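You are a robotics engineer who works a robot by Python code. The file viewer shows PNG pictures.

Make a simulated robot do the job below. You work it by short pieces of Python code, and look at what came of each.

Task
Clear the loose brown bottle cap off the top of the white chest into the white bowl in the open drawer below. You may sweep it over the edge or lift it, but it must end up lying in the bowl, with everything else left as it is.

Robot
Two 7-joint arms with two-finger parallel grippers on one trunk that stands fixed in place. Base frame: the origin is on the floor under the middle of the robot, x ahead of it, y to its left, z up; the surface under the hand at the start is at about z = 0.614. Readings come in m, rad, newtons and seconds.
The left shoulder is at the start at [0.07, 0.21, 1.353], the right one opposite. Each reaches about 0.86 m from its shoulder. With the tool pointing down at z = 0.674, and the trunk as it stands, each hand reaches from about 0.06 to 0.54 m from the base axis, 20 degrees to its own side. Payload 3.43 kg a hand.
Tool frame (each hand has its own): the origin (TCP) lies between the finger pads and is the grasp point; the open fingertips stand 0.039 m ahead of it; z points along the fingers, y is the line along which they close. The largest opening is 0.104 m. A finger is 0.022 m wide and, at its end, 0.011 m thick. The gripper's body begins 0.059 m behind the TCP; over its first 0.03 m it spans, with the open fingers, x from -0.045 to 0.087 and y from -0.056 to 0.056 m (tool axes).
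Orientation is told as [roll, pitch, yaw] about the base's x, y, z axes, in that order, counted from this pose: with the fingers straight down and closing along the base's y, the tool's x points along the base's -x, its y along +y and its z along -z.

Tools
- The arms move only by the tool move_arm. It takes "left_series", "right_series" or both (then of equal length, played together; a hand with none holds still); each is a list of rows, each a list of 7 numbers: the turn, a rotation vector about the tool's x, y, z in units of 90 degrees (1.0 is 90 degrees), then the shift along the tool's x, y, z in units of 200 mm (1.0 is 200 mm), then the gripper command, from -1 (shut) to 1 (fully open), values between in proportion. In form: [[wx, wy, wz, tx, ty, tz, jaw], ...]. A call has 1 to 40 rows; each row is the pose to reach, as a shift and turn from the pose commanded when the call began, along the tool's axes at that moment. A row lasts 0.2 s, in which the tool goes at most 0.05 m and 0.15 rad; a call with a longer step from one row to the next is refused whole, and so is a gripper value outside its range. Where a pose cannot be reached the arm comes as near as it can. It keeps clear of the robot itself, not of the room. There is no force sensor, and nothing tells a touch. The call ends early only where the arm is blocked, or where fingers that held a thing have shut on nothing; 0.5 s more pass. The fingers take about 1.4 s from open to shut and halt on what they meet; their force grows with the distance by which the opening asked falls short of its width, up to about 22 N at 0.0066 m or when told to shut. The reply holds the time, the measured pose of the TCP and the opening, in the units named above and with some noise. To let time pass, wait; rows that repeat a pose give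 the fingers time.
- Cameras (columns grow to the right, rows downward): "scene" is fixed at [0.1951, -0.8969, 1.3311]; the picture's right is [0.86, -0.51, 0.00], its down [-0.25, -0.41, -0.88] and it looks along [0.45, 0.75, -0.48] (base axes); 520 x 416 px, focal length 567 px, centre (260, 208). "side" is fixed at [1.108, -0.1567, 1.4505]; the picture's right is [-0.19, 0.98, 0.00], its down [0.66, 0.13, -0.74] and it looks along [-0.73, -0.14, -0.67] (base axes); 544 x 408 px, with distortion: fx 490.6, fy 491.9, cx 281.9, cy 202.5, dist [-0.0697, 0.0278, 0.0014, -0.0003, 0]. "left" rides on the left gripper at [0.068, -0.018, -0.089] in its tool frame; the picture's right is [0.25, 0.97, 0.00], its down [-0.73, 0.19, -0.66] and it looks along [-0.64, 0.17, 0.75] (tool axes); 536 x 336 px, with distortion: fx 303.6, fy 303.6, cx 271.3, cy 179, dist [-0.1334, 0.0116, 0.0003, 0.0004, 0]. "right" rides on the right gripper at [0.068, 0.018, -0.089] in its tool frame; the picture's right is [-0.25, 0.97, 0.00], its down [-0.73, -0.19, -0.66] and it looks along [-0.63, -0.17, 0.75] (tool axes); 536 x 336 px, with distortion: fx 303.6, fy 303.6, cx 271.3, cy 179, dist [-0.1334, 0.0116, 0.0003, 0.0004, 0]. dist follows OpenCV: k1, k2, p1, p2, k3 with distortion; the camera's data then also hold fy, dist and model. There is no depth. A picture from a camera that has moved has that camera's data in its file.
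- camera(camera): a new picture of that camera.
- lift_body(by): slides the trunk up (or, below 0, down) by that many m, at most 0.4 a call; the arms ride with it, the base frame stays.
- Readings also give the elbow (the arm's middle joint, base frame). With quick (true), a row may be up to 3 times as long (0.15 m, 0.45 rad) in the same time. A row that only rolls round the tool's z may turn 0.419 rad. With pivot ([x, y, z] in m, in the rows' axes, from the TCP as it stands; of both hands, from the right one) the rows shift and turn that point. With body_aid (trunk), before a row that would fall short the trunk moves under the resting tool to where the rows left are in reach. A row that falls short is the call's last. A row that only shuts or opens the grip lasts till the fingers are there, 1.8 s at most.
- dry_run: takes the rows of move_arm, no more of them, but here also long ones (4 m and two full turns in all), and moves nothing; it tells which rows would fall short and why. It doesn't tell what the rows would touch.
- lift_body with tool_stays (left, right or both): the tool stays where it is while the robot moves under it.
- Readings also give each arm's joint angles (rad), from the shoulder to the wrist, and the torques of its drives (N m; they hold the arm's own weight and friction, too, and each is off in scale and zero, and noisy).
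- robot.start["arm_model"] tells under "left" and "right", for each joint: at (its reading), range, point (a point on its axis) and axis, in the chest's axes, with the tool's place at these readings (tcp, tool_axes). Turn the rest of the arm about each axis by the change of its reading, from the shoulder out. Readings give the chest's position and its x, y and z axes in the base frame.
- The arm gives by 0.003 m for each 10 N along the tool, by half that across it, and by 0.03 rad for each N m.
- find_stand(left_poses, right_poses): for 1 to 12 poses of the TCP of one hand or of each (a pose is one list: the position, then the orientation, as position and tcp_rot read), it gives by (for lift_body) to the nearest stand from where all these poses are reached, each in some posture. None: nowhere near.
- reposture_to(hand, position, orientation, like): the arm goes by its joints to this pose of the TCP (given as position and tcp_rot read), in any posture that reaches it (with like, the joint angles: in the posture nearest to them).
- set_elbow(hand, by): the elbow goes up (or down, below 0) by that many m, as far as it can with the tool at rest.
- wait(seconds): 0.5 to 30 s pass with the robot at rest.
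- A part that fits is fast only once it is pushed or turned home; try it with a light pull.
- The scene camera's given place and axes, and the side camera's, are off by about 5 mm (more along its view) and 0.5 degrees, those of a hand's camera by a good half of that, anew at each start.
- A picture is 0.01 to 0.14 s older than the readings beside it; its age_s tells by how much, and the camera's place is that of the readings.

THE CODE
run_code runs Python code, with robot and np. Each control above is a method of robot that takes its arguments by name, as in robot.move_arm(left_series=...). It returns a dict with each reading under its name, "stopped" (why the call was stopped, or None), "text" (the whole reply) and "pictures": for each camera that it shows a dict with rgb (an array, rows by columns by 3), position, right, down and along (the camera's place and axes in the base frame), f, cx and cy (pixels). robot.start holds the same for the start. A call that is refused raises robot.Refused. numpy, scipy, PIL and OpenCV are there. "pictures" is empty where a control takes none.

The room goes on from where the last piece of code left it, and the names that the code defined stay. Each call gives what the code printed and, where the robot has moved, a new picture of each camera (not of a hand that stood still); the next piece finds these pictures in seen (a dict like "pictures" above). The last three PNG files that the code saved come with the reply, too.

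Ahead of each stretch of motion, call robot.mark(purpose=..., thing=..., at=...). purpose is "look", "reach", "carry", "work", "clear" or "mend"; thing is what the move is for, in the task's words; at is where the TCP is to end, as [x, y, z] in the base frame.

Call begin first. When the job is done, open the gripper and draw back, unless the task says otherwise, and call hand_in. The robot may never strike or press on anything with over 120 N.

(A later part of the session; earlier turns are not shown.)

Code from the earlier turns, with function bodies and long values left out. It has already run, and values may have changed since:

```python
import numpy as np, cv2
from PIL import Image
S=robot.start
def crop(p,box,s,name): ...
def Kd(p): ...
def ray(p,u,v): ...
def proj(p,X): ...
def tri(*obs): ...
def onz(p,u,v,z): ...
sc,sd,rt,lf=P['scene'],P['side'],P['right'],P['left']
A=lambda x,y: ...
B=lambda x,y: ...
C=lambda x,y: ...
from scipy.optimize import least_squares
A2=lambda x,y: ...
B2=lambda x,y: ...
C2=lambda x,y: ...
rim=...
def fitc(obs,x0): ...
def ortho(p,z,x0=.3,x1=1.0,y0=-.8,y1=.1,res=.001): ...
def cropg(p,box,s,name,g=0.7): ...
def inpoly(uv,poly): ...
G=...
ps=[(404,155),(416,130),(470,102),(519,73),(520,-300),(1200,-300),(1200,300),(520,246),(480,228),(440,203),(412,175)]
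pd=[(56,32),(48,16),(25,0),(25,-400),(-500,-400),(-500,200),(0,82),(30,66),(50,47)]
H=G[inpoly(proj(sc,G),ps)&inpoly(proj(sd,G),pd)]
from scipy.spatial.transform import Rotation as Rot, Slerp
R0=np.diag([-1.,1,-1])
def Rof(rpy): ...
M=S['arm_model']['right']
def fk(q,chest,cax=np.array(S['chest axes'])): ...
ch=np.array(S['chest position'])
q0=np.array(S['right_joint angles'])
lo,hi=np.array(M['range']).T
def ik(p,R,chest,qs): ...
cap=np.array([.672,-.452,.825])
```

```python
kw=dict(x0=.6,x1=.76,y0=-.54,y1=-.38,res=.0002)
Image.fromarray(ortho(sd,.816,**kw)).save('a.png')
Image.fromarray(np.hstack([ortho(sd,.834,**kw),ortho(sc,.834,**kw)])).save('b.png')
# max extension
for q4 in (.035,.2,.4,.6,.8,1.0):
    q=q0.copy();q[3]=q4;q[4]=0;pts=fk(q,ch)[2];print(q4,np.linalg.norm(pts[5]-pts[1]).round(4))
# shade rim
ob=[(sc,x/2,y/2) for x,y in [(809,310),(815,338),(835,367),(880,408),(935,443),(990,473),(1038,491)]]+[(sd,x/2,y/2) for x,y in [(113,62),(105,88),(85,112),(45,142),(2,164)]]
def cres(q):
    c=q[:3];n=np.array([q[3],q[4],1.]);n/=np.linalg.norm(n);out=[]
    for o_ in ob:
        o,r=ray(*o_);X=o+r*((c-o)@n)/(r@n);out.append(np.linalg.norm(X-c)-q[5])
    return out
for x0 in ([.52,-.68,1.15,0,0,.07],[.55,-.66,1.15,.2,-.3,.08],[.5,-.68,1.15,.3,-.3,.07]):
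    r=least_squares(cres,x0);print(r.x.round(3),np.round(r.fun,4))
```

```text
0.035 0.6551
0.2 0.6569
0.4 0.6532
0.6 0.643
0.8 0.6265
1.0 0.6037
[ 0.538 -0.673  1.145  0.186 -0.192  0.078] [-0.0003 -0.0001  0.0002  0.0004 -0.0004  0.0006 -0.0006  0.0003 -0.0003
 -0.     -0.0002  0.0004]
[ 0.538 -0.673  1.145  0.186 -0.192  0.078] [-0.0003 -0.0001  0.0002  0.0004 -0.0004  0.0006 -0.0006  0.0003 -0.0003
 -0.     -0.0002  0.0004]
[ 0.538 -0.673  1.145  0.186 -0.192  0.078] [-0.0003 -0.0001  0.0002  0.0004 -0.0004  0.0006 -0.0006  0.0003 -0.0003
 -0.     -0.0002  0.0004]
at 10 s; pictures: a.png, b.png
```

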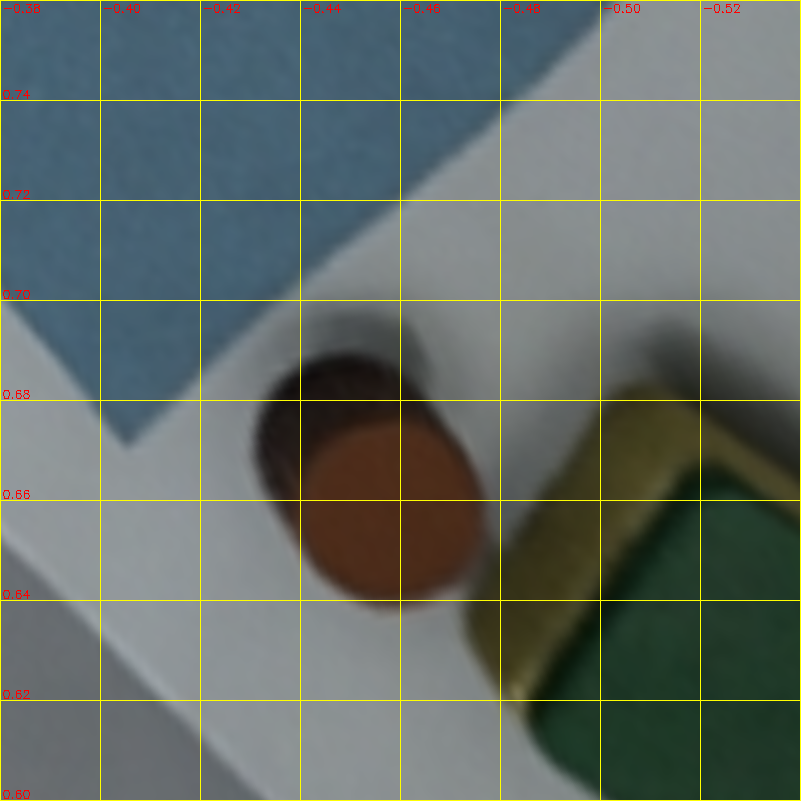

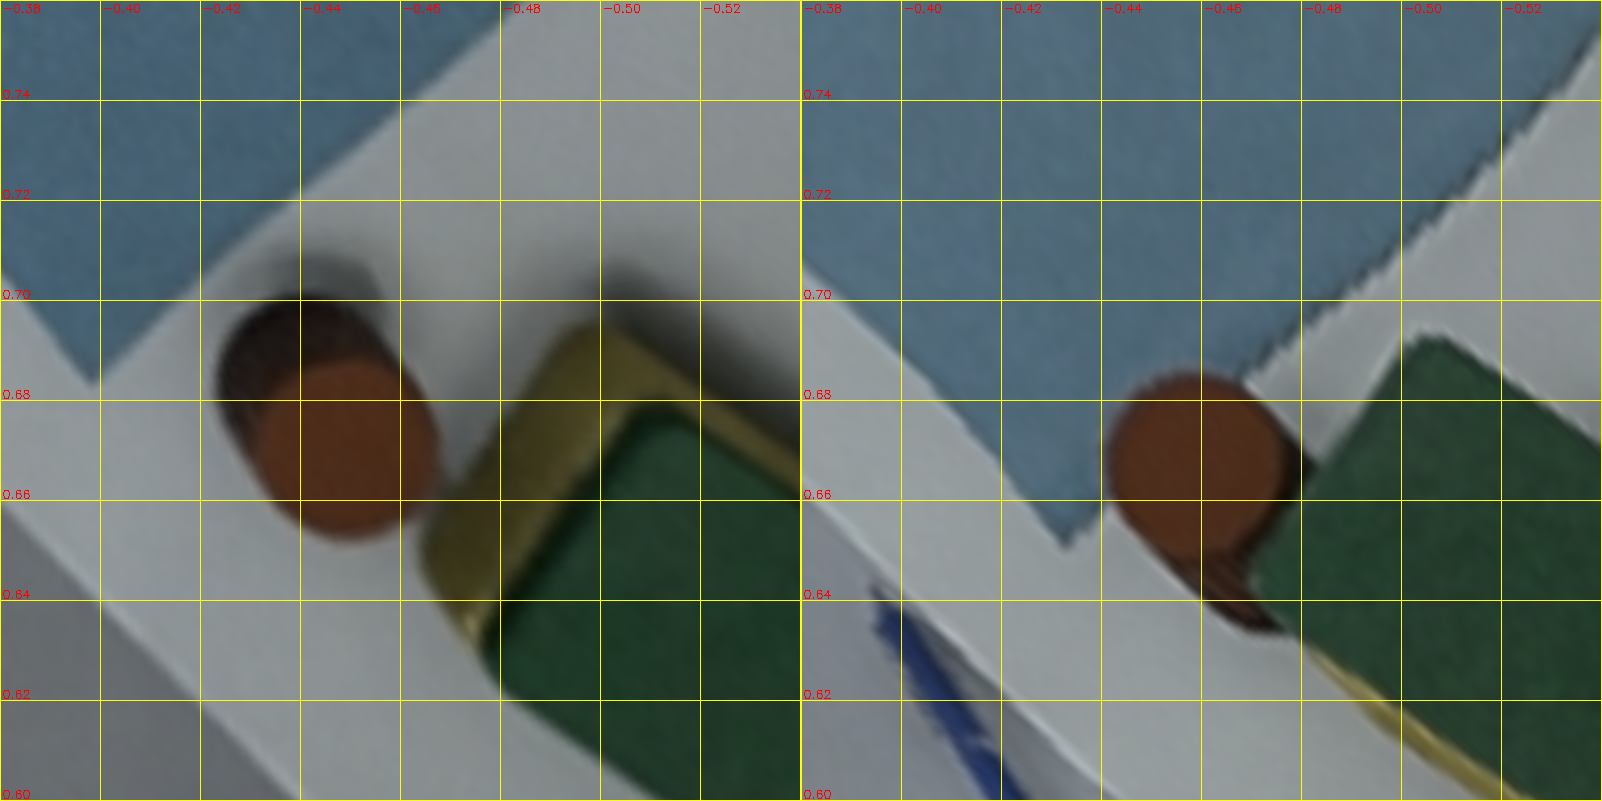

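```python
from scipy.interpolate import CubicSpline, PchipInterpolator
def jaw(g): return float(np.clip(g/.104*2-1,-1,1))
def rows_from(p0,Rs,poses):
    return [np.r_[Rot.from_matrix(Rs.T@R).as_rotvec()/(np.pi/2),Rs.T@(p-p0)/.2,j].tolist() for p,R,j in poses]
def ease(n):
    t=np.arange(1,n+1)/n; return .25*t+.75*(3*t*t-2*t**3)
def bez(pts,s):
    pts=[np.array(p,float) for p in pts]
    while len(pts)>1: pts=[a+(b-a)*s for a,b in zip(pts,pts[1:])]
    return pts[0]
def path(pts,Ra,Rb,ja,jb,n):
    sl=Slerp([0,1],Rot.from_matrix([Ra,Rb]))
    return [(bez(pts,s),sl(min(s,1)).as_matrix(),ja+(jb-ja)*s) for s in ease(n)]
pl=np.array(S['left_position']);Rl=Rof(S['left_tcp_rot'])
pr=np.array(S['right_position']);Rr=Rof(S['right_tcp_rot'])
Lrows=rows_from(pl,Rl,path([pl,[.65,.05,1.29]],Rl,Rof(np.radians([0,-30,8])),1,1,7))
print(robot.dry_run(left_series=Lrows)['text'])
q=q0.copy()
for dz in np.linspace(0,-.37,9):
    q,e,er=ik(pr,Rr,ch+[0,0,dz],q);print(round(dz,2),round(e,4),q.round(2),fk(q,ch+[0,0,dz])[2][3].round(2))
Rg=Rof(np.radians([-3,-20,45]));print(Rg[:,2])
c2=ch+[0,0,-.37]
pre=cap-Rg[:,2]*.04+[-.012,.012,.055]
for p,R,j in path([pr,[.5,-.39,1.0],pre],Rr,Rg,1,0,12)+[(cap-Rg[:,2]*.04,Rg,0),(np.array([.564,-.304,.86])-Rg[:,2]*.04,Rg,0),(np.array([.564,-.304,.63])-Rg[:,2]*.04,Rg,0)]:
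    q,e,er=ik(p,R,c2,q);pts=fk(q,c2)[2];print(p.round(3),round(e,4),q.round(2),pts[3].round(2),pts[5].round(2))
```

```text
left hand would fall short: row 1, 2, 3, 4, 5, 6, 7 (row 1: joint 6 at its end (1 is at the shoulder); short by 0.008 m and 0.017 rad; another posture of the arm reaches the last pose; with body_aid the robot looks for a place from which the rows are in reach)
0.0 0.0 [-0.48  1.85  0.18  2.07 -1.18  0.07  2.17] [ 0.14 -0.55  1.43]
-0.05 0.0 [-0.31  1.87  0.17  2.09 -1.3   0.17  2.18] [ 0.13 -0.55  1.4 ]
-0.09 0.0 [-0.19  1.91  0.18  2.09 -1.38  0.28  2.18] [ 0.12 -0.54  1.38]
-0.14 0.0 [-0.11  1.98  0.2   2.07 -1.44  0.39  2.16] [ 0.12 -0.53  1.36]
-0.18 0.0 [-0.05  2.09  0.19  2.02 -1.45  0.52  2.11] [ 0.11 -0.52  1.35]
-0.23 0.0 [-0.01  2.21  0.17  1.95 -1.45  0.64  2.05] [ 0.1  -0.49  1.34]
-0.28 0.0 [ 0.01  2.34  0.13  1.85 -1.45  0.77  1.95] [ 0.1  -0.46  1.32]
-0.32 0.0 [ 0.01  2.48  0.07  1.73 -1.45  0.91  1.82] [ 0.1  -0.43  1.31]
-0.37 0.01 [ 0.05  2.55  0.04  1.66 -1.45  0.97  1.75] [ 0.09 -0.41  1.28]
[ 0.27852043  0.20450621 -0.9384048 ]
[ 0.349 -0.462  1.066] 0.0069 [ 0.01  2.55  0.07  1.64 -1.45  0.98  1.74] [ 0.1  -0.41  1.28] [ 0.34 -0.46  1.26]
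[ 0.369 -0.454  1.058] 0.0023 [-0.06  2.55  0.13  1.61 -1.45  0.97  1.72] [ 0.12 -0.41  1.28] [ 0.36 -0.46  1.25]
[ 0.396 -0.444  1.046] 0.0 [-0.13  2.54  0.17  1.58 -1.39  0.96  1.73] [ 0.14 -0.41  1.27] [ 0.38 -0.45  1.24]
[ 0.427 -0.435  1.031] 0.0 [-0.2   2.52  0.23  1.57 -1.31  0.92  1.75] [ 0.16 -0.41  1.26] [ 0.41 -0.44  1.23]
[ 0.461 -0.428  1.015] 0.0 [-0.28  2.5   0.28  1.53 -1.22  0.89  1.74] [ 0.18 -0.41  1.25] [ 0.44 -0.44  1.21]
[ 0.497 -0.424  0.997] 0.0 [-0.38  2.5   0.31  1.47 -1.13  0.86  1.71] [ 0.2  -0.41  1.24] [ 0.46 -0.44  1.19]
[ 0.532 -0.423  0.98 ] 0.0 [-0.48  2.5   0.33  1.39 -1.04  0.86  1.65] [ 0.23 -0.41  1.23] [ 0.49 -0.44  1.17]
[ 0.565 -0.426  0.963] 0.0 [-0.58  2.51  0.34  1.29 -0.95  0.87  1.58] [ 0.25 -0.41  1.21] [ 0.52 -0.45  1.16]
[ 0.595 -0.432  0.947] 0.0 [-0.68  2.53  0.34  1.18 -0.86  0.91  1.51] [ 0.28 -0.41  1.2 ] [ 0.55 -0.46  1.14]
[ 0.62  -0.438  0.933] 0.0 [-0.77  2.54  0.33  1.06 -0.78  0.96  1.46] [ 0.3  -0.4   1.18] [ 0.57 -0.47  1.12]
[ 0.638 -0.444  0.923] 0.0005 [-0.9   2.55  0.48  0.86 -0.95  0.97  1.23] [ 0.32 -0.4   1.15] [ 0.58 -0.48  1.11]
[ 0.649 -0.448  0.918] 0.0019 [-0.92  2.55  0.45  0.84 -0.86  0.99  1.26] [ 0.33 -0.4   1.14] [ 0.59 -0.49  1.1 ]
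[ 0.661 -0.46   0.863] 0.0 [-1.06  2.54  0.46  0.76 -0.77  0.99  1.27] [ 0.35 -0.4   1.11] [ 0.61 -0.5   1.05]
[ 0.553 -0.312  0.898] 0.0 [-0.65  2.37  0.64  1.73 -0.88  0.5   1.74] [ 0.25 -0.44  1.18] [ 0.5  -0.35  1.08]
[ 0.553 -0.312  0.668] 0.0 [-1.13  2.37  0.51  1.73 -0.46  0.1   1.72] [ 0.32 -0.45  1.07] [ 0.5  -0.35  0.85]
at 10 s; pictures: scene, side
```

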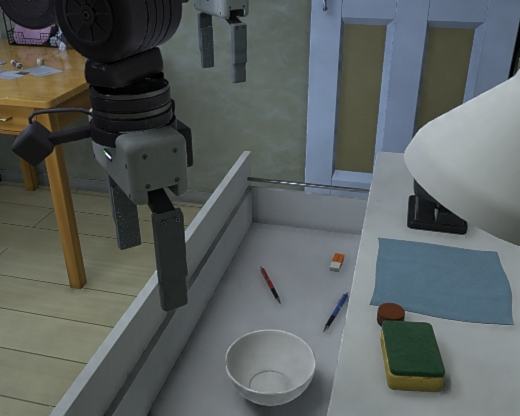

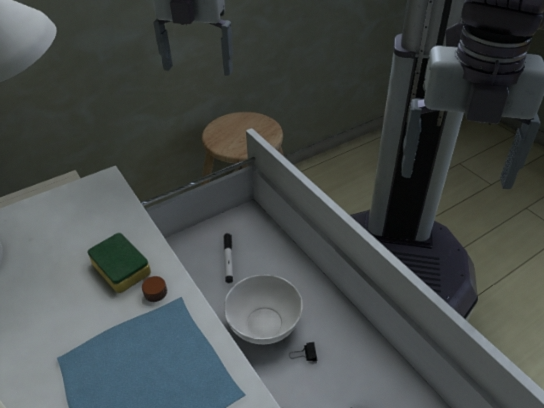

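```python
MR=S['arm_model']['right'];ML=S['arm_model']['left']
M=ML
ql=np.array(S['left_joint angles'])
a0,b0,_=fk(ql,ch)
n=8
poses=[]
for i,s in enumerate(ease(n)):
    t=(i+1)/n
    q=ql+np.array([.24*s,.22*s,0,0,0,.22*(1-(1-t)**3),0])
    a,b,pts=fk(q,ch);poses.append((a,Rot.from_matrix(b).as_matrix(),1))
print(a,Rot.from_matrix(b@R0).as_euler('xyz',degrees=True),pts[3])
M=MR
Lrows=rows_from(a0,Rot.from_matrix(b0).as_matrix(),poses)
p1=np.array([.55,-.41,1.055])
Rrows=rows_from(pr,Rr,path([pr,p1],Rr,Rg,1,jaw(.058),n))
print(np.round(Lrows,3))
print(robot.dry_run(left_series=Lrows,right_series=Rrows)['text'])
q=q0.copy()
for p,R,j in path([pr,p1],Rr,Rg,1,0,n):
    q,e,er=ik(p,R,ch,q)
for dz in np.linspace(0,-.37,9):
    q,e,er=ik(p1,Rg,ch+[0,0,dz],q);print(round(dz,2),round(e,4),q.round(2),fk(q,ch+[0,0,dz])[2][3].round(2))
for rpy in ([-3,-20,45],[0,-20,42],[0,-22,40],[-3,-20,42]):
    R=Rof(np.radians(rpy))
    print(rpy,robot.find_stand(right_poses=[list(g-R[:,2]*.04)+list(np.radians(rpy)) for g in (cap+[.004,0,0],cap+[0,0,.04],np.array([.564,-.304,.63]))])['text'])
```

```text
[0.74900028 0.09022931 1.27110529] [ -0.96086447 -26.18174026  11.16608183] [0.41669141 0.1503886  1.29389807]
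[[ 0.011 -0.053 -0.008 -0.101  0.019 -0.038  1.   ]
 [ 0.014 -0.104 -0.021 -0.209  0.082 -0.114  1.   ]
 [ 0.011 -0.152 -0.038 -0.315  0.177 -0.218  1.   ]
 [ 0.005 -0.194 -0.058 -0.409  0.291 -0.338  1.   ]
 [-0.003 -0.23  -0.078 -0.485  0.41  -0.464  1.   ]
 [-0.01  -0.259 -0.097 -0.539  0.52  -0.579  1.   ]
 [-0.016 -0.279 -0.111 -0.573  0.605 -0.669  1.   ]
 [-0.019 -0.289 -0.119 -0.589  0.652 -0.719  1.   ]]
every row is in reach
0.0 0.0 [-1.06  2.21  0.46  1.58 -0.51  0.29  1.49] [ 0.28 -0.49  1.44]
-0.05 0.0 [-0.93  2.21  0.45  1.61 -0.6   0.34  1.49] [ 0.27 -0.49  1.42]
-0.09 0.0 [-0.82  2.22  0.44  1.62 -0.68  0.4   1.5 ] [ 0.25 -0.48  1.39]
-0.14 0.0 [-0.71  2.24  0.44  1.61 -0.76  0.48  1.5 ] [ 0.24 -0.48  1.37]
-0.18 0.0 [-0.62  2.28  0.43  1.58 -0.82  0.57  1.49] [ 0.23 -0.47  1.35]
-0.23 0.0 [-0.55  2.33  0.43  1.52 -0.88  0.67  1.47] [ 0.23 -0.46  1.32]
-0.28 0.0 [-0.5   2.4   0.41  1.44 -0.93  0.79  1.44] [ 0.22 -0.44  1.3 ]
-0.32 0.0 [-0.46  2.48  0.37  1.33 -0.97  0.92  1.39] [ 0.22 -0.42  1.27]
-0.37 0.0 [-0.52  2.55  0.49  1.08 -1.29  1.    1.11] [ 0.24 -0.4   1.23]
[-3, -20, 45] by: -0.3
[0, -20, 42] by: -0.3
[0, -22, 40] by: -0.3
[-3, -20, 42] by: -0.3
at 10 s; pictures: scene, side
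```

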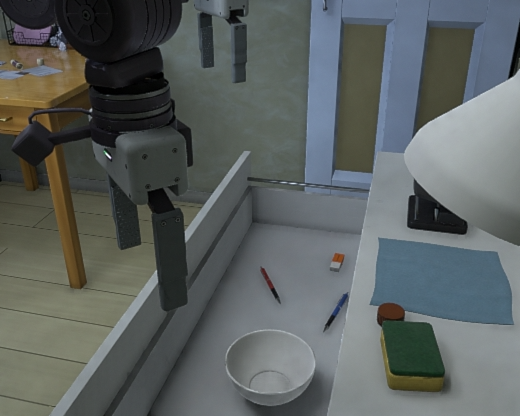

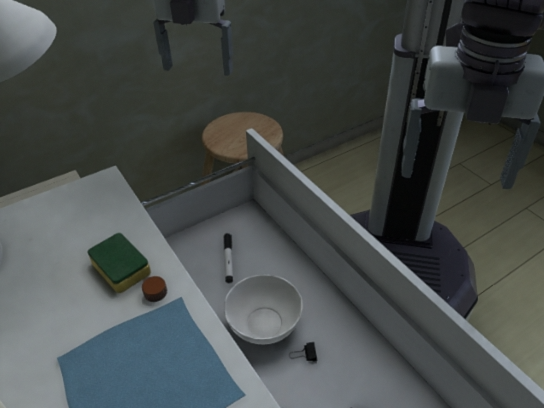

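```python
p1=np.array([.55,-.405,1.055])
Rrows=rows_from(pr,Rr,path([pr,p1],Rr,Rg,1,jaw(.058),n))
robot.mark(purpose='reach',thing='brown bottle cap',at=p1.tolist())
r1=robot.move_arm(left_series=Lrows,right_series=Rrows)
print(r1['text'])
```

```text
time_s: 12.6
left_position: [0.7517, 0.0888, 1.2698]
left_tcp_rot: [-0.016, -0.452, 0.195]
left_finger_gap: 0.104
left_joint angles: [1.311, -0.143, -0.243, 0.935, 0.11, -1.819, 0.335]
left_joint torques: [27.04, 0.61, 1.72, 7.27, -0.01, 0.9, -0.06]
left_elbow: [0.4149, 0.1513, 1.2898]
right_position: [0.5487, -0.4041, 1.058]
right_tcp_rot: [-0.049, -0.35, 0.785]
right_finger_gap: 0.0577
right_joint angles: [-1.035, 2.203, 0.463, 1.627, -0.529, 0.262, 1.497]
right_joint torques: [15.27, 7.05, 5.67, -3.62, 0.86, -0.03, -0.16]
right_elbow: [0.2745, -0.4874, 1.4434]
left joints allow a turn about the tool's z of: [4.538, -3.665]
right joints allow a turn about the tool's z of: [1.571, -4.712]
trunk travel left (down, up): [-0.848, 0.092]
chest position: [0.0061, -0.0021, 1.3538]
chest axes: [[1.0, 0.0, -0.0045], [0.0, 1.0, 0.0018], [0.0045, -0.0018, 1.0]]
at 13 s; pictures: scene, right, left, side
```

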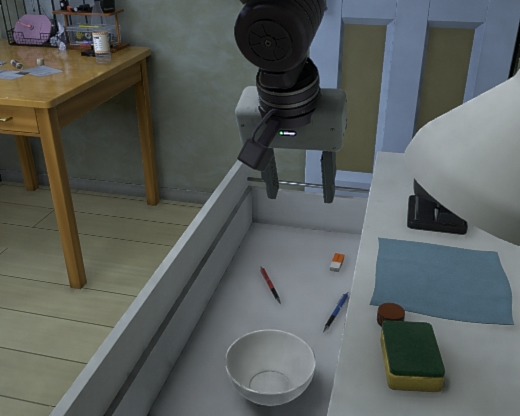

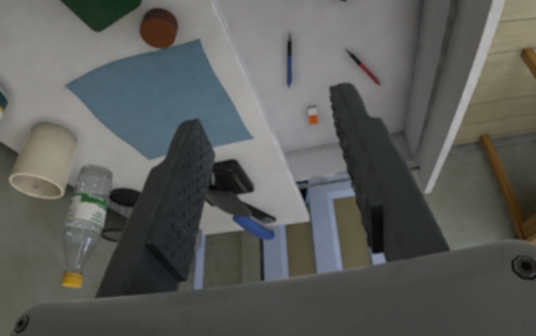

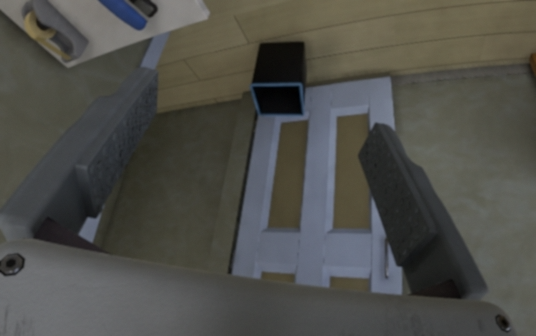

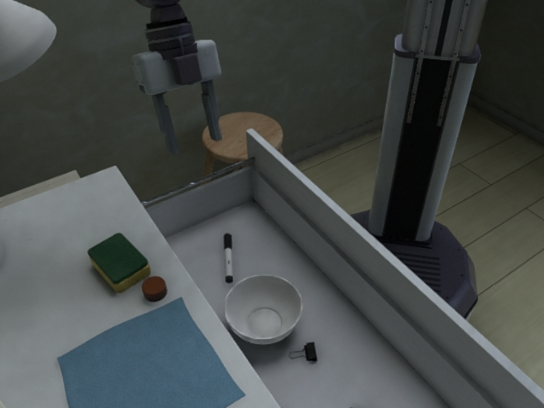

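```python
P1=dict(seen)
robot.mark(purpose='reach',thing='brown bottle cap',at=p1.tolist())
r2=robot.lift_body(by=-0.355,tool_stays='right')
print(r2['text'])
```

```text
time_s: 19.9
left_position: [0.7505, 0.0894, 0.9147]
left_tcp_rot: [-0.016, -0.452, 0.195]
left_finger_gap: 0.104
left_joint angles: [1.318, -0.145, -0.251, 0.923, 0.138, -1.813, 0.314]
left_joint torques: [26.63, 1.85, 2.02, 7.1, -0.11, 0.81, -0.07]
left_elbow: [0.4156, 0.1511, 0.9356]
right_position: [0.548, -0.4046, 1.0589]
right_tcp_rot: [-0.049, -0.35, 0.785]
right_finger_gap: 0.0577
right_joint angles: [-0.428, 2.543, 0.356, 1.258, -1.035, 1.014, 1.337]
right_joint torques: [14.59, 9.73, 3.97, -6.25, 0.62, -0.17, -0.15]
right_elbow: [0.2211, -0.4028, 1.2583]
trunk travel left (down, up): [-0.493, 0.447]
chest position: [0.0045, -0.0022, 0.9965]
chest axes: [[1.0, 0.0, -0.0046], [0.0, 1.0, 0.0014], [0.0046, -0.0014, 1.0]]
at 20 s; pictures: scene, left, side
```

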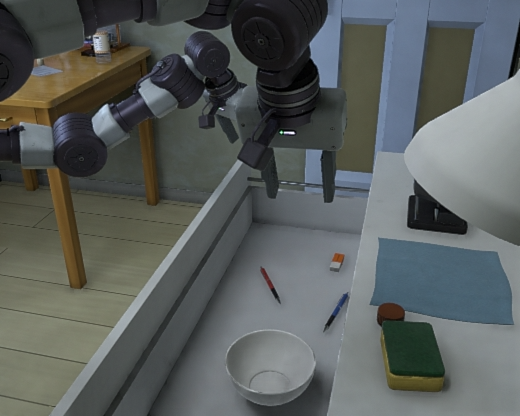

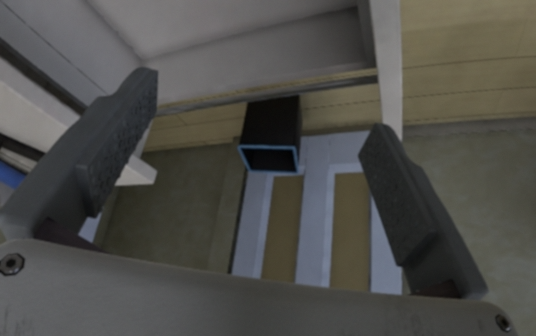

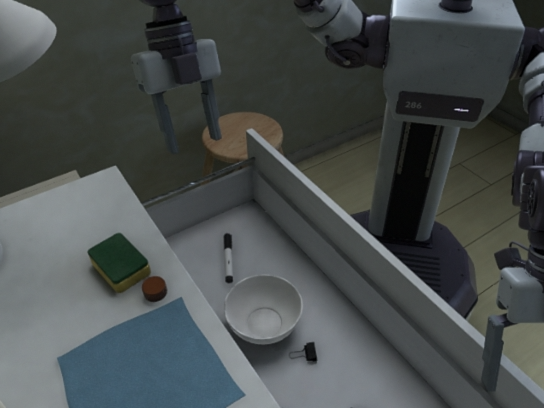

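```python
P2=dict(seen)
P2['right']=robot.camera(camera='right')['pictures']['right']
def pose(r): return np.array(r['right_position']),Rof(r['right_tcp_rot'])
def over(p,pts,box,s,g=.7):
    a=(255*(p['rgb']/255.)**g).astype(np.uint8)
    im=np.array(Image.fromarray(a).crop(box).resize(((box[2]-box[0])*s,(box[3]-box[1])*s),Image.BICUBIC))
    if len(pts):
        for u,v in proj(p,np.array(pts)):
            cv2.circle(im,(int(round((u+.5-box[0])*s)),int(round((v+.5-box[1])*s))),2,(255,0,0),-1)
    return im
def tips(r,L):
    p,R=pose(r);g=r['right_finger_gap']/2
    return [p+R@[x,sy*y,L] for x in(-.011,.011) for sy in(-1,1) for y in(g,g+.011)]
Image.fromarray(np.hstack([over(P2['scene'],tips(r2,.039),(250,140,350,220),8),over(P2['side'],tips(r2,.039),(140,85,240,165),8)])).save('a.png')
Image.fromarray(np.vstack([over(P2['right'],tips(r2,.039),(110,50,440,190),4),over(rt,tips(S,.039),(110,50,440,190),4)])).save('b.png')
Image.fromarray(over(P2['right'],[],(50,0,270,170),5)).save('c.png')
```

```text
at 25 s; pictures: a.png, b.png, c.png
```

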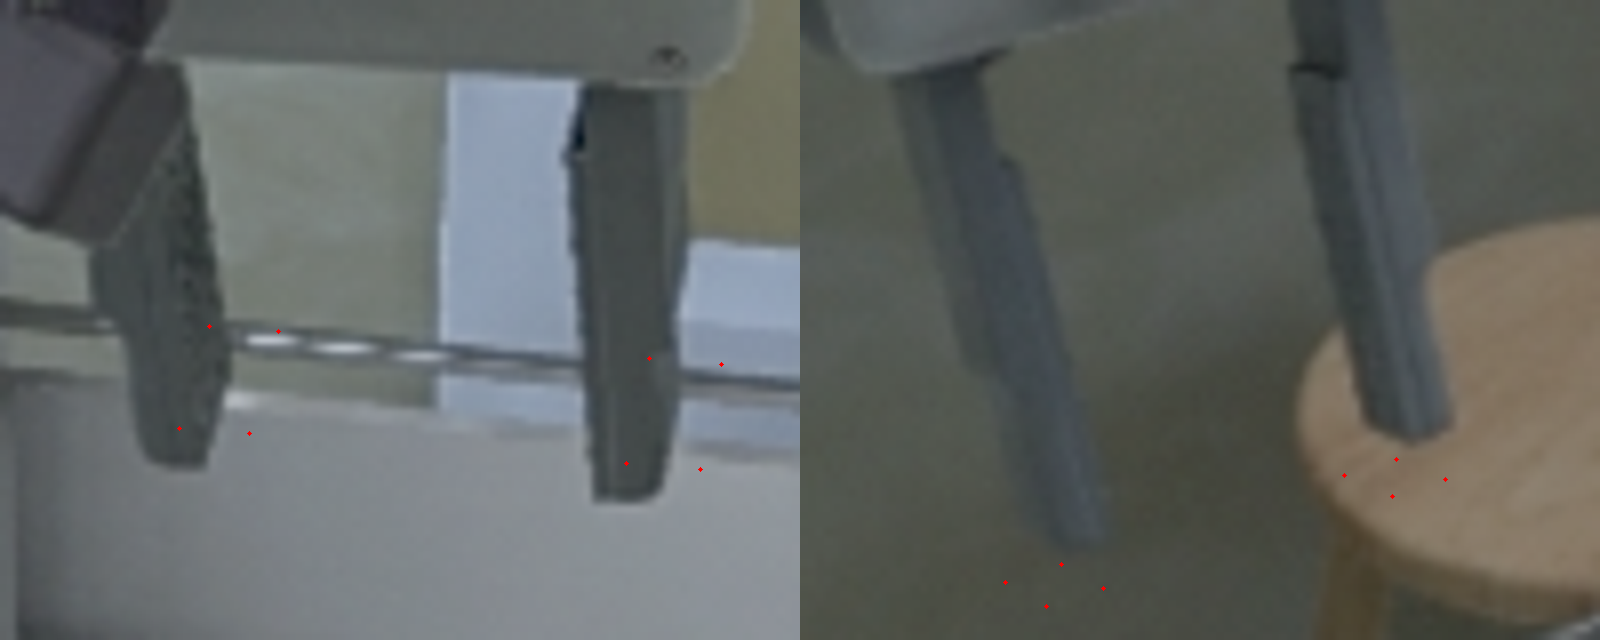

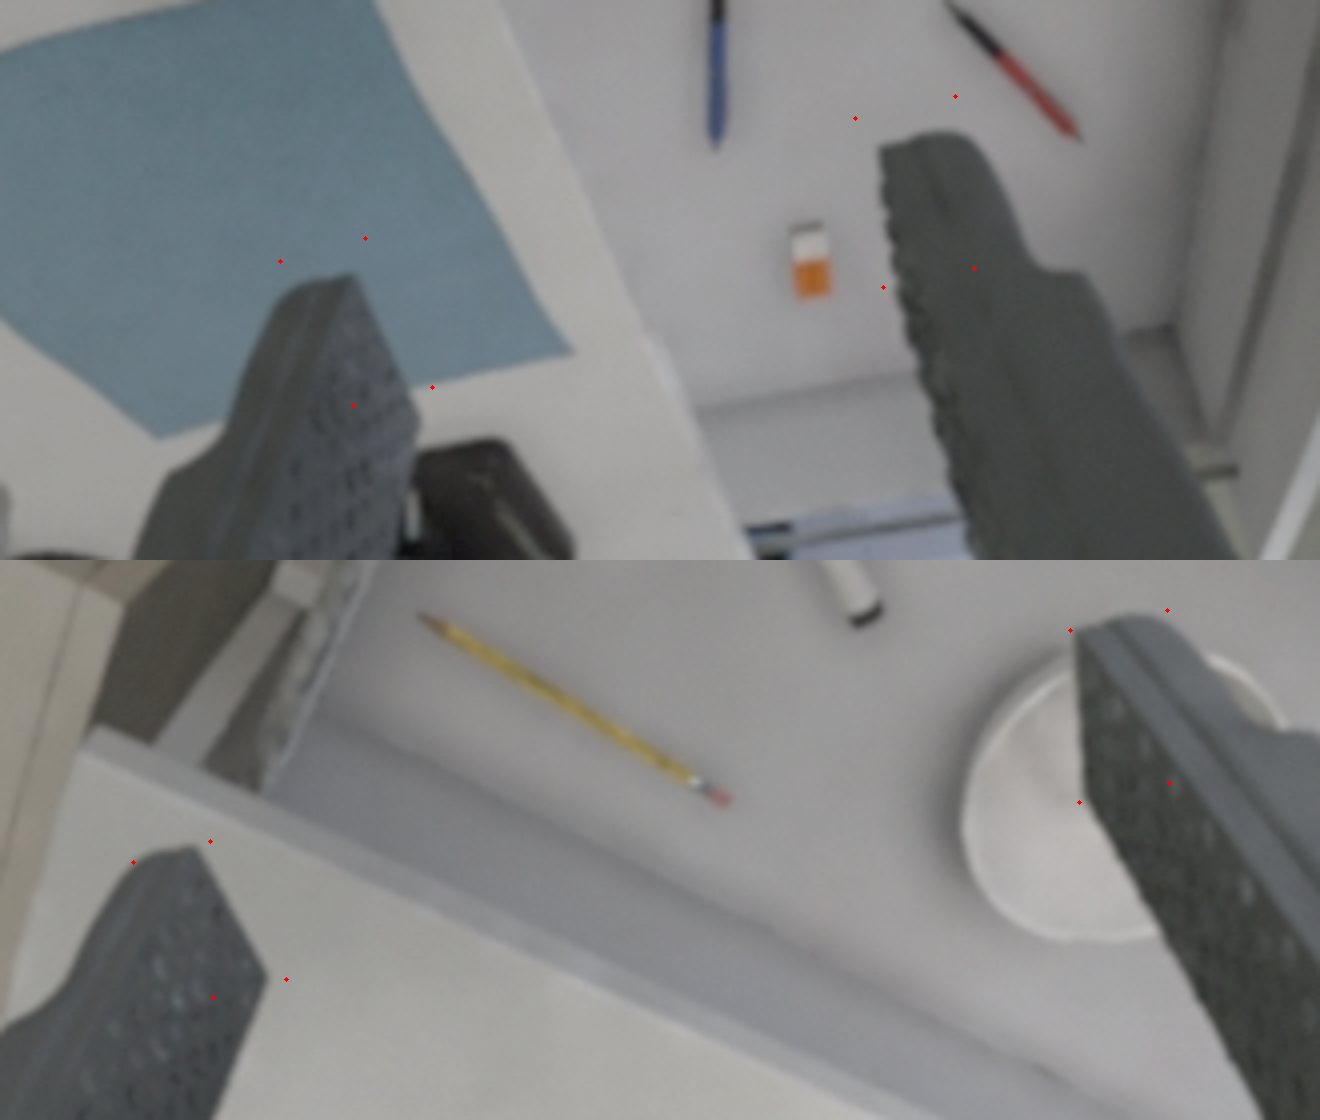

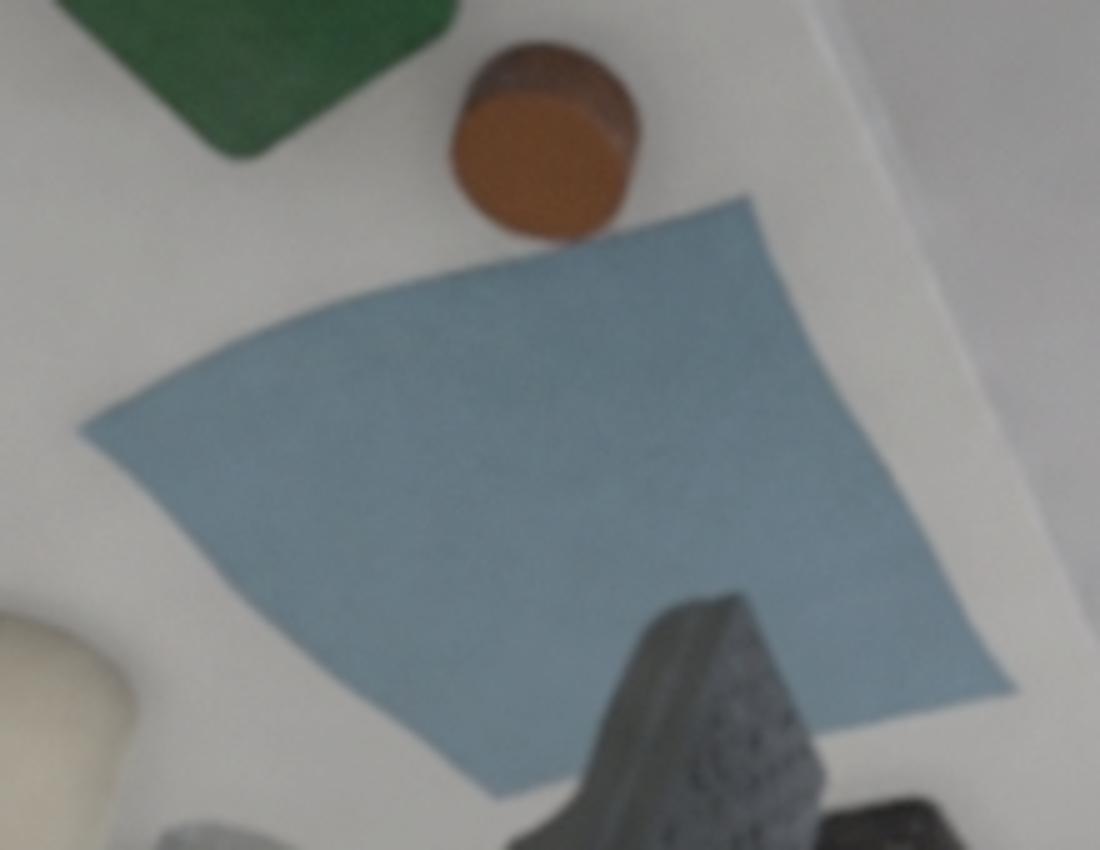

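```python
def px(cam,box,s): return lambda x,y:(cam,box[0]+x/s-.5,box[1]+y/s-.5)
cams={'sc':(sc,'scene'),'sd':(sd,'side'),'r0':(rt,'right'),'r2':(P2['right'],'right')}
a=px('sc',(340,270),7);b=px('sd',(70,215),7);c=px('r0',(230,170),7);d=px('r2',(50,0),5)
a2=px('sc',(0,0),2);b2=px('sd',(0,0),2);e2=px('r2',(110,50),4);e0=px('r0',(110,50),4)
fa=px('sc',(250,140),8);fb=px('sd',(140,85),8)
OBS={'cap':[a(358,288),b(588,492),c(708,427),d(540,166)],
 'cl1':[a(208,242),b(781,572),c(880,343),d(750,194)],
 'cl2':[a2(756,476),b2(490,790),d(1020,691)],
 'cl3':[a2(1027,649),b2(115,717),c(437,731),d(76,430)],
 'cl4':[a2(994,503),d(497,799)],
 'sp2':[a(632,374),b(320,468),c(490,543),d(240,159)],
 'sp1':[a(303,360),b(544,325),c(596,382)],
 'sp3':[a(730,722),b(124,255),c(137,460)],
 'bluetip':[a2(696,585),e2(716,152)],
 'redend':[a2(522,533),e2(1082,141)],
 'redtip':[a2(561,608),e2(945,0)],
 'bowlb':[px('sc',(210,310),8)(480,610),px('sd',(205,255),8)(478,540)],
}
# finger corners: (reading, key for L, x sign, y sign, obs)
FOB=[(S,0,1,-1,e0(195,846-560)),(S,0,-1,-1,e0(268,977-560)),(S,0,1,1,e0(1074,630-560)),(S,0,-1,1,e0(1086,797-560)),
     (r2,1,1,-1,e2(353,273)),(r2,1,-1,-1,e2(422,422)),(r2,1,1,1,e2(877,147)),
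     (r2,1,1,1,fa(207,469)),(r2,1,1,-1,fa(593,501)),(r2,1,-1,-1,fb(1106-800,548)),(r2,1,-1,1,fb(1408-800,446)),(r2,1,1,1,fb(1366-800,425))]
def adj(p,dv):
    q=dict(p);Rm=np.array([p['right'],p['down'],p['along']]).T
    q['position']=np.array(p['position'])+Rm@dv[:3];Rn=Rm@Rot.from_rotvec(dv[3:]).as_matrix()
    q['right'],q['down'],q['along']=Rn.T;return q
def BA():
    names=list(OBS);hv=[k for k in cams if cams[k][1]=='right']
    X0=[tri(*[(cams[k][0],u,v) for k,u,v in OBS[nm]])[0] for nm in names]
    def unpack(z):
        D={'scene':z[:6],'side':z[6:12],'right':z[12:18]}
        E=z[22:22+6*len(hv)].reshape(-1,6)
        cs={k:adj(p,D[t]+(E[hv.index(k)] if k in hv else 0)) for k,(p,t) in cams.items()}
        return D,cs,z[18:22],E,z[22+6*len(hv):].reshape(-1,3)
    def f(z):
        D,cs,F,E,X=unpack(z);o=[]
        for nm,x in zip(names,X):
            for k,u,v in OBS[nm]: o+=list((proj(cs[k],x)[0]-[u,v])/.6)
        for r,li,sx,sy,(k,u,v) in FOB:
            p,R=pose(r);x=p+R@[sx*F[2],sy*(r['right_finger_gap']/2+F[3]),F[li]]
            o+=list((proj(cs[k],x)[0]-[u,v])/1.0)
        sg=np.r_[.004,.004,.008,.007,.007,.007]
        o+=list(D['scene']/sg)+list(D['side']/sg)+list(D['right']/(sg*.55))+list((E/np.r_[[.0005]*3,[.002]*3]).ravel())
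        o+=[(F[0]-.039)/.0007,(F[2]-.011)/.0007,F[3]/.001]
        return o
    r=least_squares(f,np.r_[np.zeros(18),.039,.035,.011,0,np.zeros(6*len(hv)),np.ravel(X0)],x_scale=.003,loss='soft_l1')
    D,cs,F,E,X=unpack(r.x);sig=np.sqrt(np.diag(np.linalg.inv(r.jac.T@r.jac)))
    print('rms',np.sqrt(np.mean(r.fun**2)).round(2),'max',abs(r.fun).max().round(2),'F',F.round(4))
    for k in D:print(k,D[k].round(4))
    for nm,x,s in zip(names,X,sig[22+6*len(hv):].reshape(-1,3)):print(nm,x.round(4),s.round(4))
    return D,cs,F,dict(zip(names,X))
D,cs,F,X=BA()
key={id(sc):'sc',id(sd):'sd',id(rt):'r0'}
print(fitc([(cs[key[id(p)]],u,v) for p,u,v in rim],[.58,-.3,.68,.07]))
pc,Rc=pose(r2)
tg=X['cap']+[0,0,-.010]-Rg[:,2]*.033
pre=tg+[-.006,.006,.045]
tb=np.array([.564,-.304,.628])-Rg[:,2]*.033
ps=path([pc,[.63,-.42,.98],pre],Rc,Rg,.1,.1,8)+path([pre,tg],Rg,Rg,.1,.1,3)+path([tg,tg+[0,0,.08],[tb[0],tb[1],1.0],[tb[0],tb[1],.85],tb],Rg,Rg,.1,.1,16)
print(robot.dry_run(right_series=rows_from(pc,Rc,ps))['text'])
```

```text
rms 0.44 max 1.56 F [0.0389 0.0326 0.0106 0.0008]
scene [ 0.0062 -0.003  -0.0021  0.0106 -0.0024  0.0036]
side [ 0.0006  0.0001 -0.0032 -0.0044 -0.0059  0.0032]
right [ 0.0002 -0.0004  0.0011  0.0002 -0.0007 -0.0002]
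cap [ 0.6782 -0.4512  0.8377] [0.0016 0.001  0.0022]
cl1 [ 0.6789 -0.4071  0.8201] [0.0016 0.001  0.0023]
cl2 [ 0.8171 -0.2682  0.8194] [0.0024 0.0017 0.0027]
cl3 [ 0.8192 -0.5466  0.8217] [0.0025 0.0016 0.0025]
cl4 [ 0.9572 -0.4074  0.8201] [0.0046 0.0022 0.0036]
sp2 [ 0.6924 -0.5075  0.8496] [0.0017 0.0012 0.0022]
sp1 [ 0.6422 -0.4736  0.8493] [0.0015 0.0011 0.0022]
sp3 [ 0.6409 -0.5817  0.8491] [0.0017 0.0014 0.0022]
bluetip [ 0.8545 -0.1588  0.6182] [0.0065 0.0059 0.0082]
redend [0.7427 0.0125 0.6244] [0.008  0.013  0.0128]
redtip [ 0.7166 -0.1101  0.6107] [0.005  0.0068 0.0088]
bowlb [ 0.5722 -0.3023  0.6219] [0.0018 0.0021 0.0042]
(array([ 0.5721, -0.3029,  0.6806,  0.0732]), array([ 0.0016, -0.0009, -0.0004, -0.0009, -0.0012, -0.001 , -0.0008,
        0.0007,  0.    , -0.0011,  0.0007, -0.0001, -0.0001, -0.0002,
       -0.0001, -0.0002,  0.0008, -0.0004,  0.001 ,  0.0013,  0.0014]))
right hand would fall short: row 7, 8 (row 7: joint 2 at its end (1 is at the shoulder); short by 0.011 m and 0.0 rad; another posture of the arm reaches the last pose; with body_aid the robot looks for a place from which the rows are in reach)
at 29 s; pictures: scene, side
```

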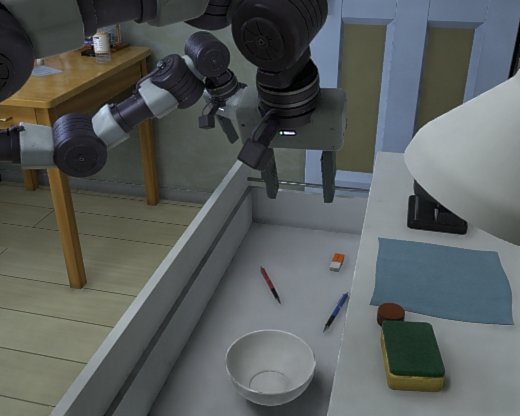

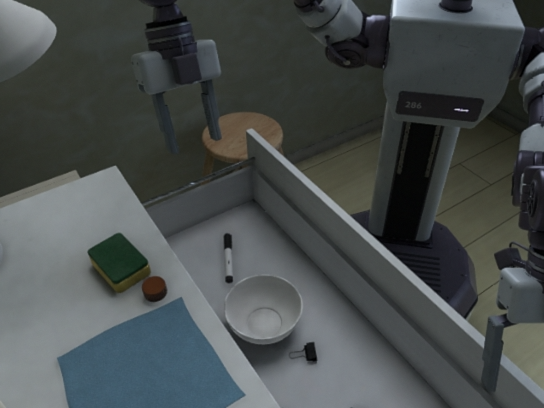

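```python
for rpy in ([-3,-20,45],[-3,-22,42],[-4,-22,40],[-5,-20,42],[-2,-24,40]):
    R=Rof(np.radians(rpy))
    tg=X['cap']+[0,0,-.010]-R[:,2]*.032
    pre=tg-R[:,2]*.04+[-.003,.003,0]
    tb=np.array([.572,-.303,.632])-R[:,2]*.032
    ps=path([pc,[.61,-.42,.96],pre],Rc,R,.1,.1,8)+path([pre,tg],R,R,.1,.1,3)+path([tg,tg-R[:,2]*.08,[tb[0],tb[1],1.0],[tb[0],tb[1],.85],tb],R,R,.1,.1,16)
    print(rpy,R[:,1].round(3),(tg-R[:,2]*.2).round(3),robot.dry_run(right_series=rows_from(pc,Rc,ps))['text'])
```

```text
[-3, -20, 45] [-0.693  0.719 -0.049] [ 0.614 -0.499  1.045] every row is in reach
[-3, -22, 42] [-0.654  0.755 -0.049] [ 0.606 -0.5    1.042] every row is in reach
[-4, -22, 40] [-0.621  0.781 -0.065] [ 0.601 -0.495  1.042] every row is in reach
[-5, -20, 42] [-0.644  0.76  -0.082] [ 0.606 -0.489  1.045] every row is in reach
[-2, -24, 40] [-0.632  0.775 -0.032] [ 0.601 -0.506  1.039] every row is in reach
at 35 s; pictures: scene, side
```

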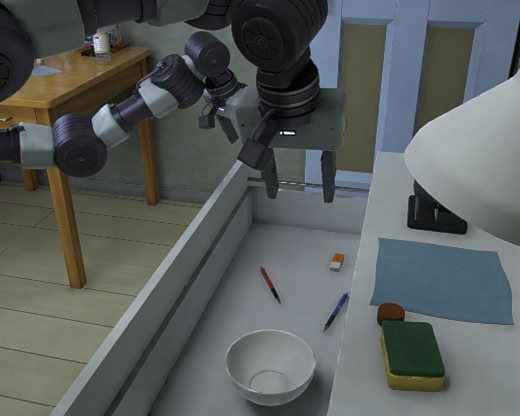

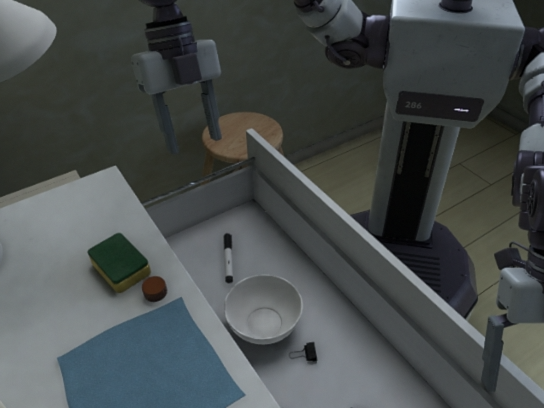

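```python
Rg=Rof(np.radians([-3,-21,44]))
tg=X['cap']+[0,0,-.010]-Rg[:,2]*.032
pre=tg-Rg[:,2]*.04
J=jaw(.058)
robot.mark(purpose='reach',thing='brown bottle cap',at=pre.tolist())
r3=robot.move_arm(right_series=rows_from(pc,Rc,path([pc,[.61,-.42,.96],pre],Rc,Rg,J,J,8)))
print(pre,r3['text'])
```

```text
[ 0.65709018 -0.46637979  0.89480222] time_s: 38.3
left_position: [0.7504, 0.0893, 0.9144]
left_tcp_rot: [-0.016, -0.452, 0.195]
left_finger_gap: 0.104
left_joint angles: [1.314, -0.145, -0.251, 0.929, 0.138, -1.817, 0.314]
left_joint torques: [26.83, 1.45, 1.86, 7.06, -0.04, 0.83, -0.12]
left_elbow: [0.4154, 0.1501, 0.9374]
right_position: [0.6579, -0.4667, 0.8942]
right_tcp_rot: [-0.052, -0.365, 0.767]
right_finger_gap: 0.0577
right_joint angles: [-0.984, 2.524, 0.396, 0.824, -0.703, 1.002, 1.344]
right_joint torques: [20.71, 6.32, 2.98, -6.37, 0.58, -0.13, -0.1]
right_elbow: [0.3325, -0.4043, 1.1351]
right joints allow a turn about the tool's z of: [1.92, -4.712]
trunk travel left (down, up): [-0.493, 0.447]
chest position: [0.005, -0.0026, 0.9965]
chest axes: [[1.0, 0.0, -0.0051], [0.0, 1.0, 0.0018], [0.0051, -0.0018, 1.0]]
at 39 s; pictures: scene, right, side
```

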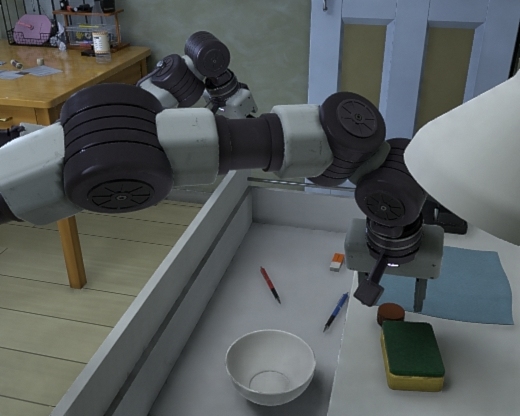

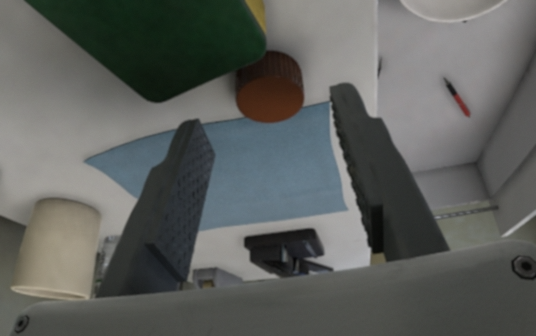

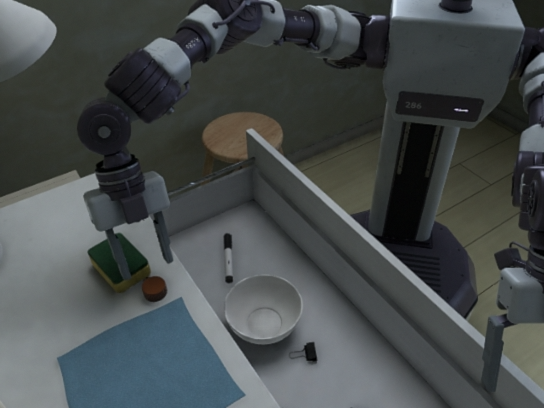

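```python
P3=dict(seen)
h3=adj(P3['right'],D['right']);s3=adj(P3['side'],D['side']);c3=adj(P3['scene'],D['scene'])
def circ(c,r,n=24): return [np.array(c)+[r*np.cos(t),r*np.sin(t),0] for t in np.linspace(0,2*np.pi,n,endpoint=False)]
pts=circ(X['cap'],.0178)+circ(X['cap']-[0,0,.019],.0178)+[X[k] for k in('cap','cl1','cl2','cl3','sp1','sp2')]+tips(r3,.0326)
Image.fromarray(over(h3,pts,(70,20,370,230),4)).save('a.png')
Image.fromarray(over(s3,pts,(80,220,200,320),8)).save('b.png')
Image.fromarray(over(c3,pts,(345,260,465,360),8)).save('c.png')
```

```text
at 39 s; pictures: a.png, b.png, c.png
```

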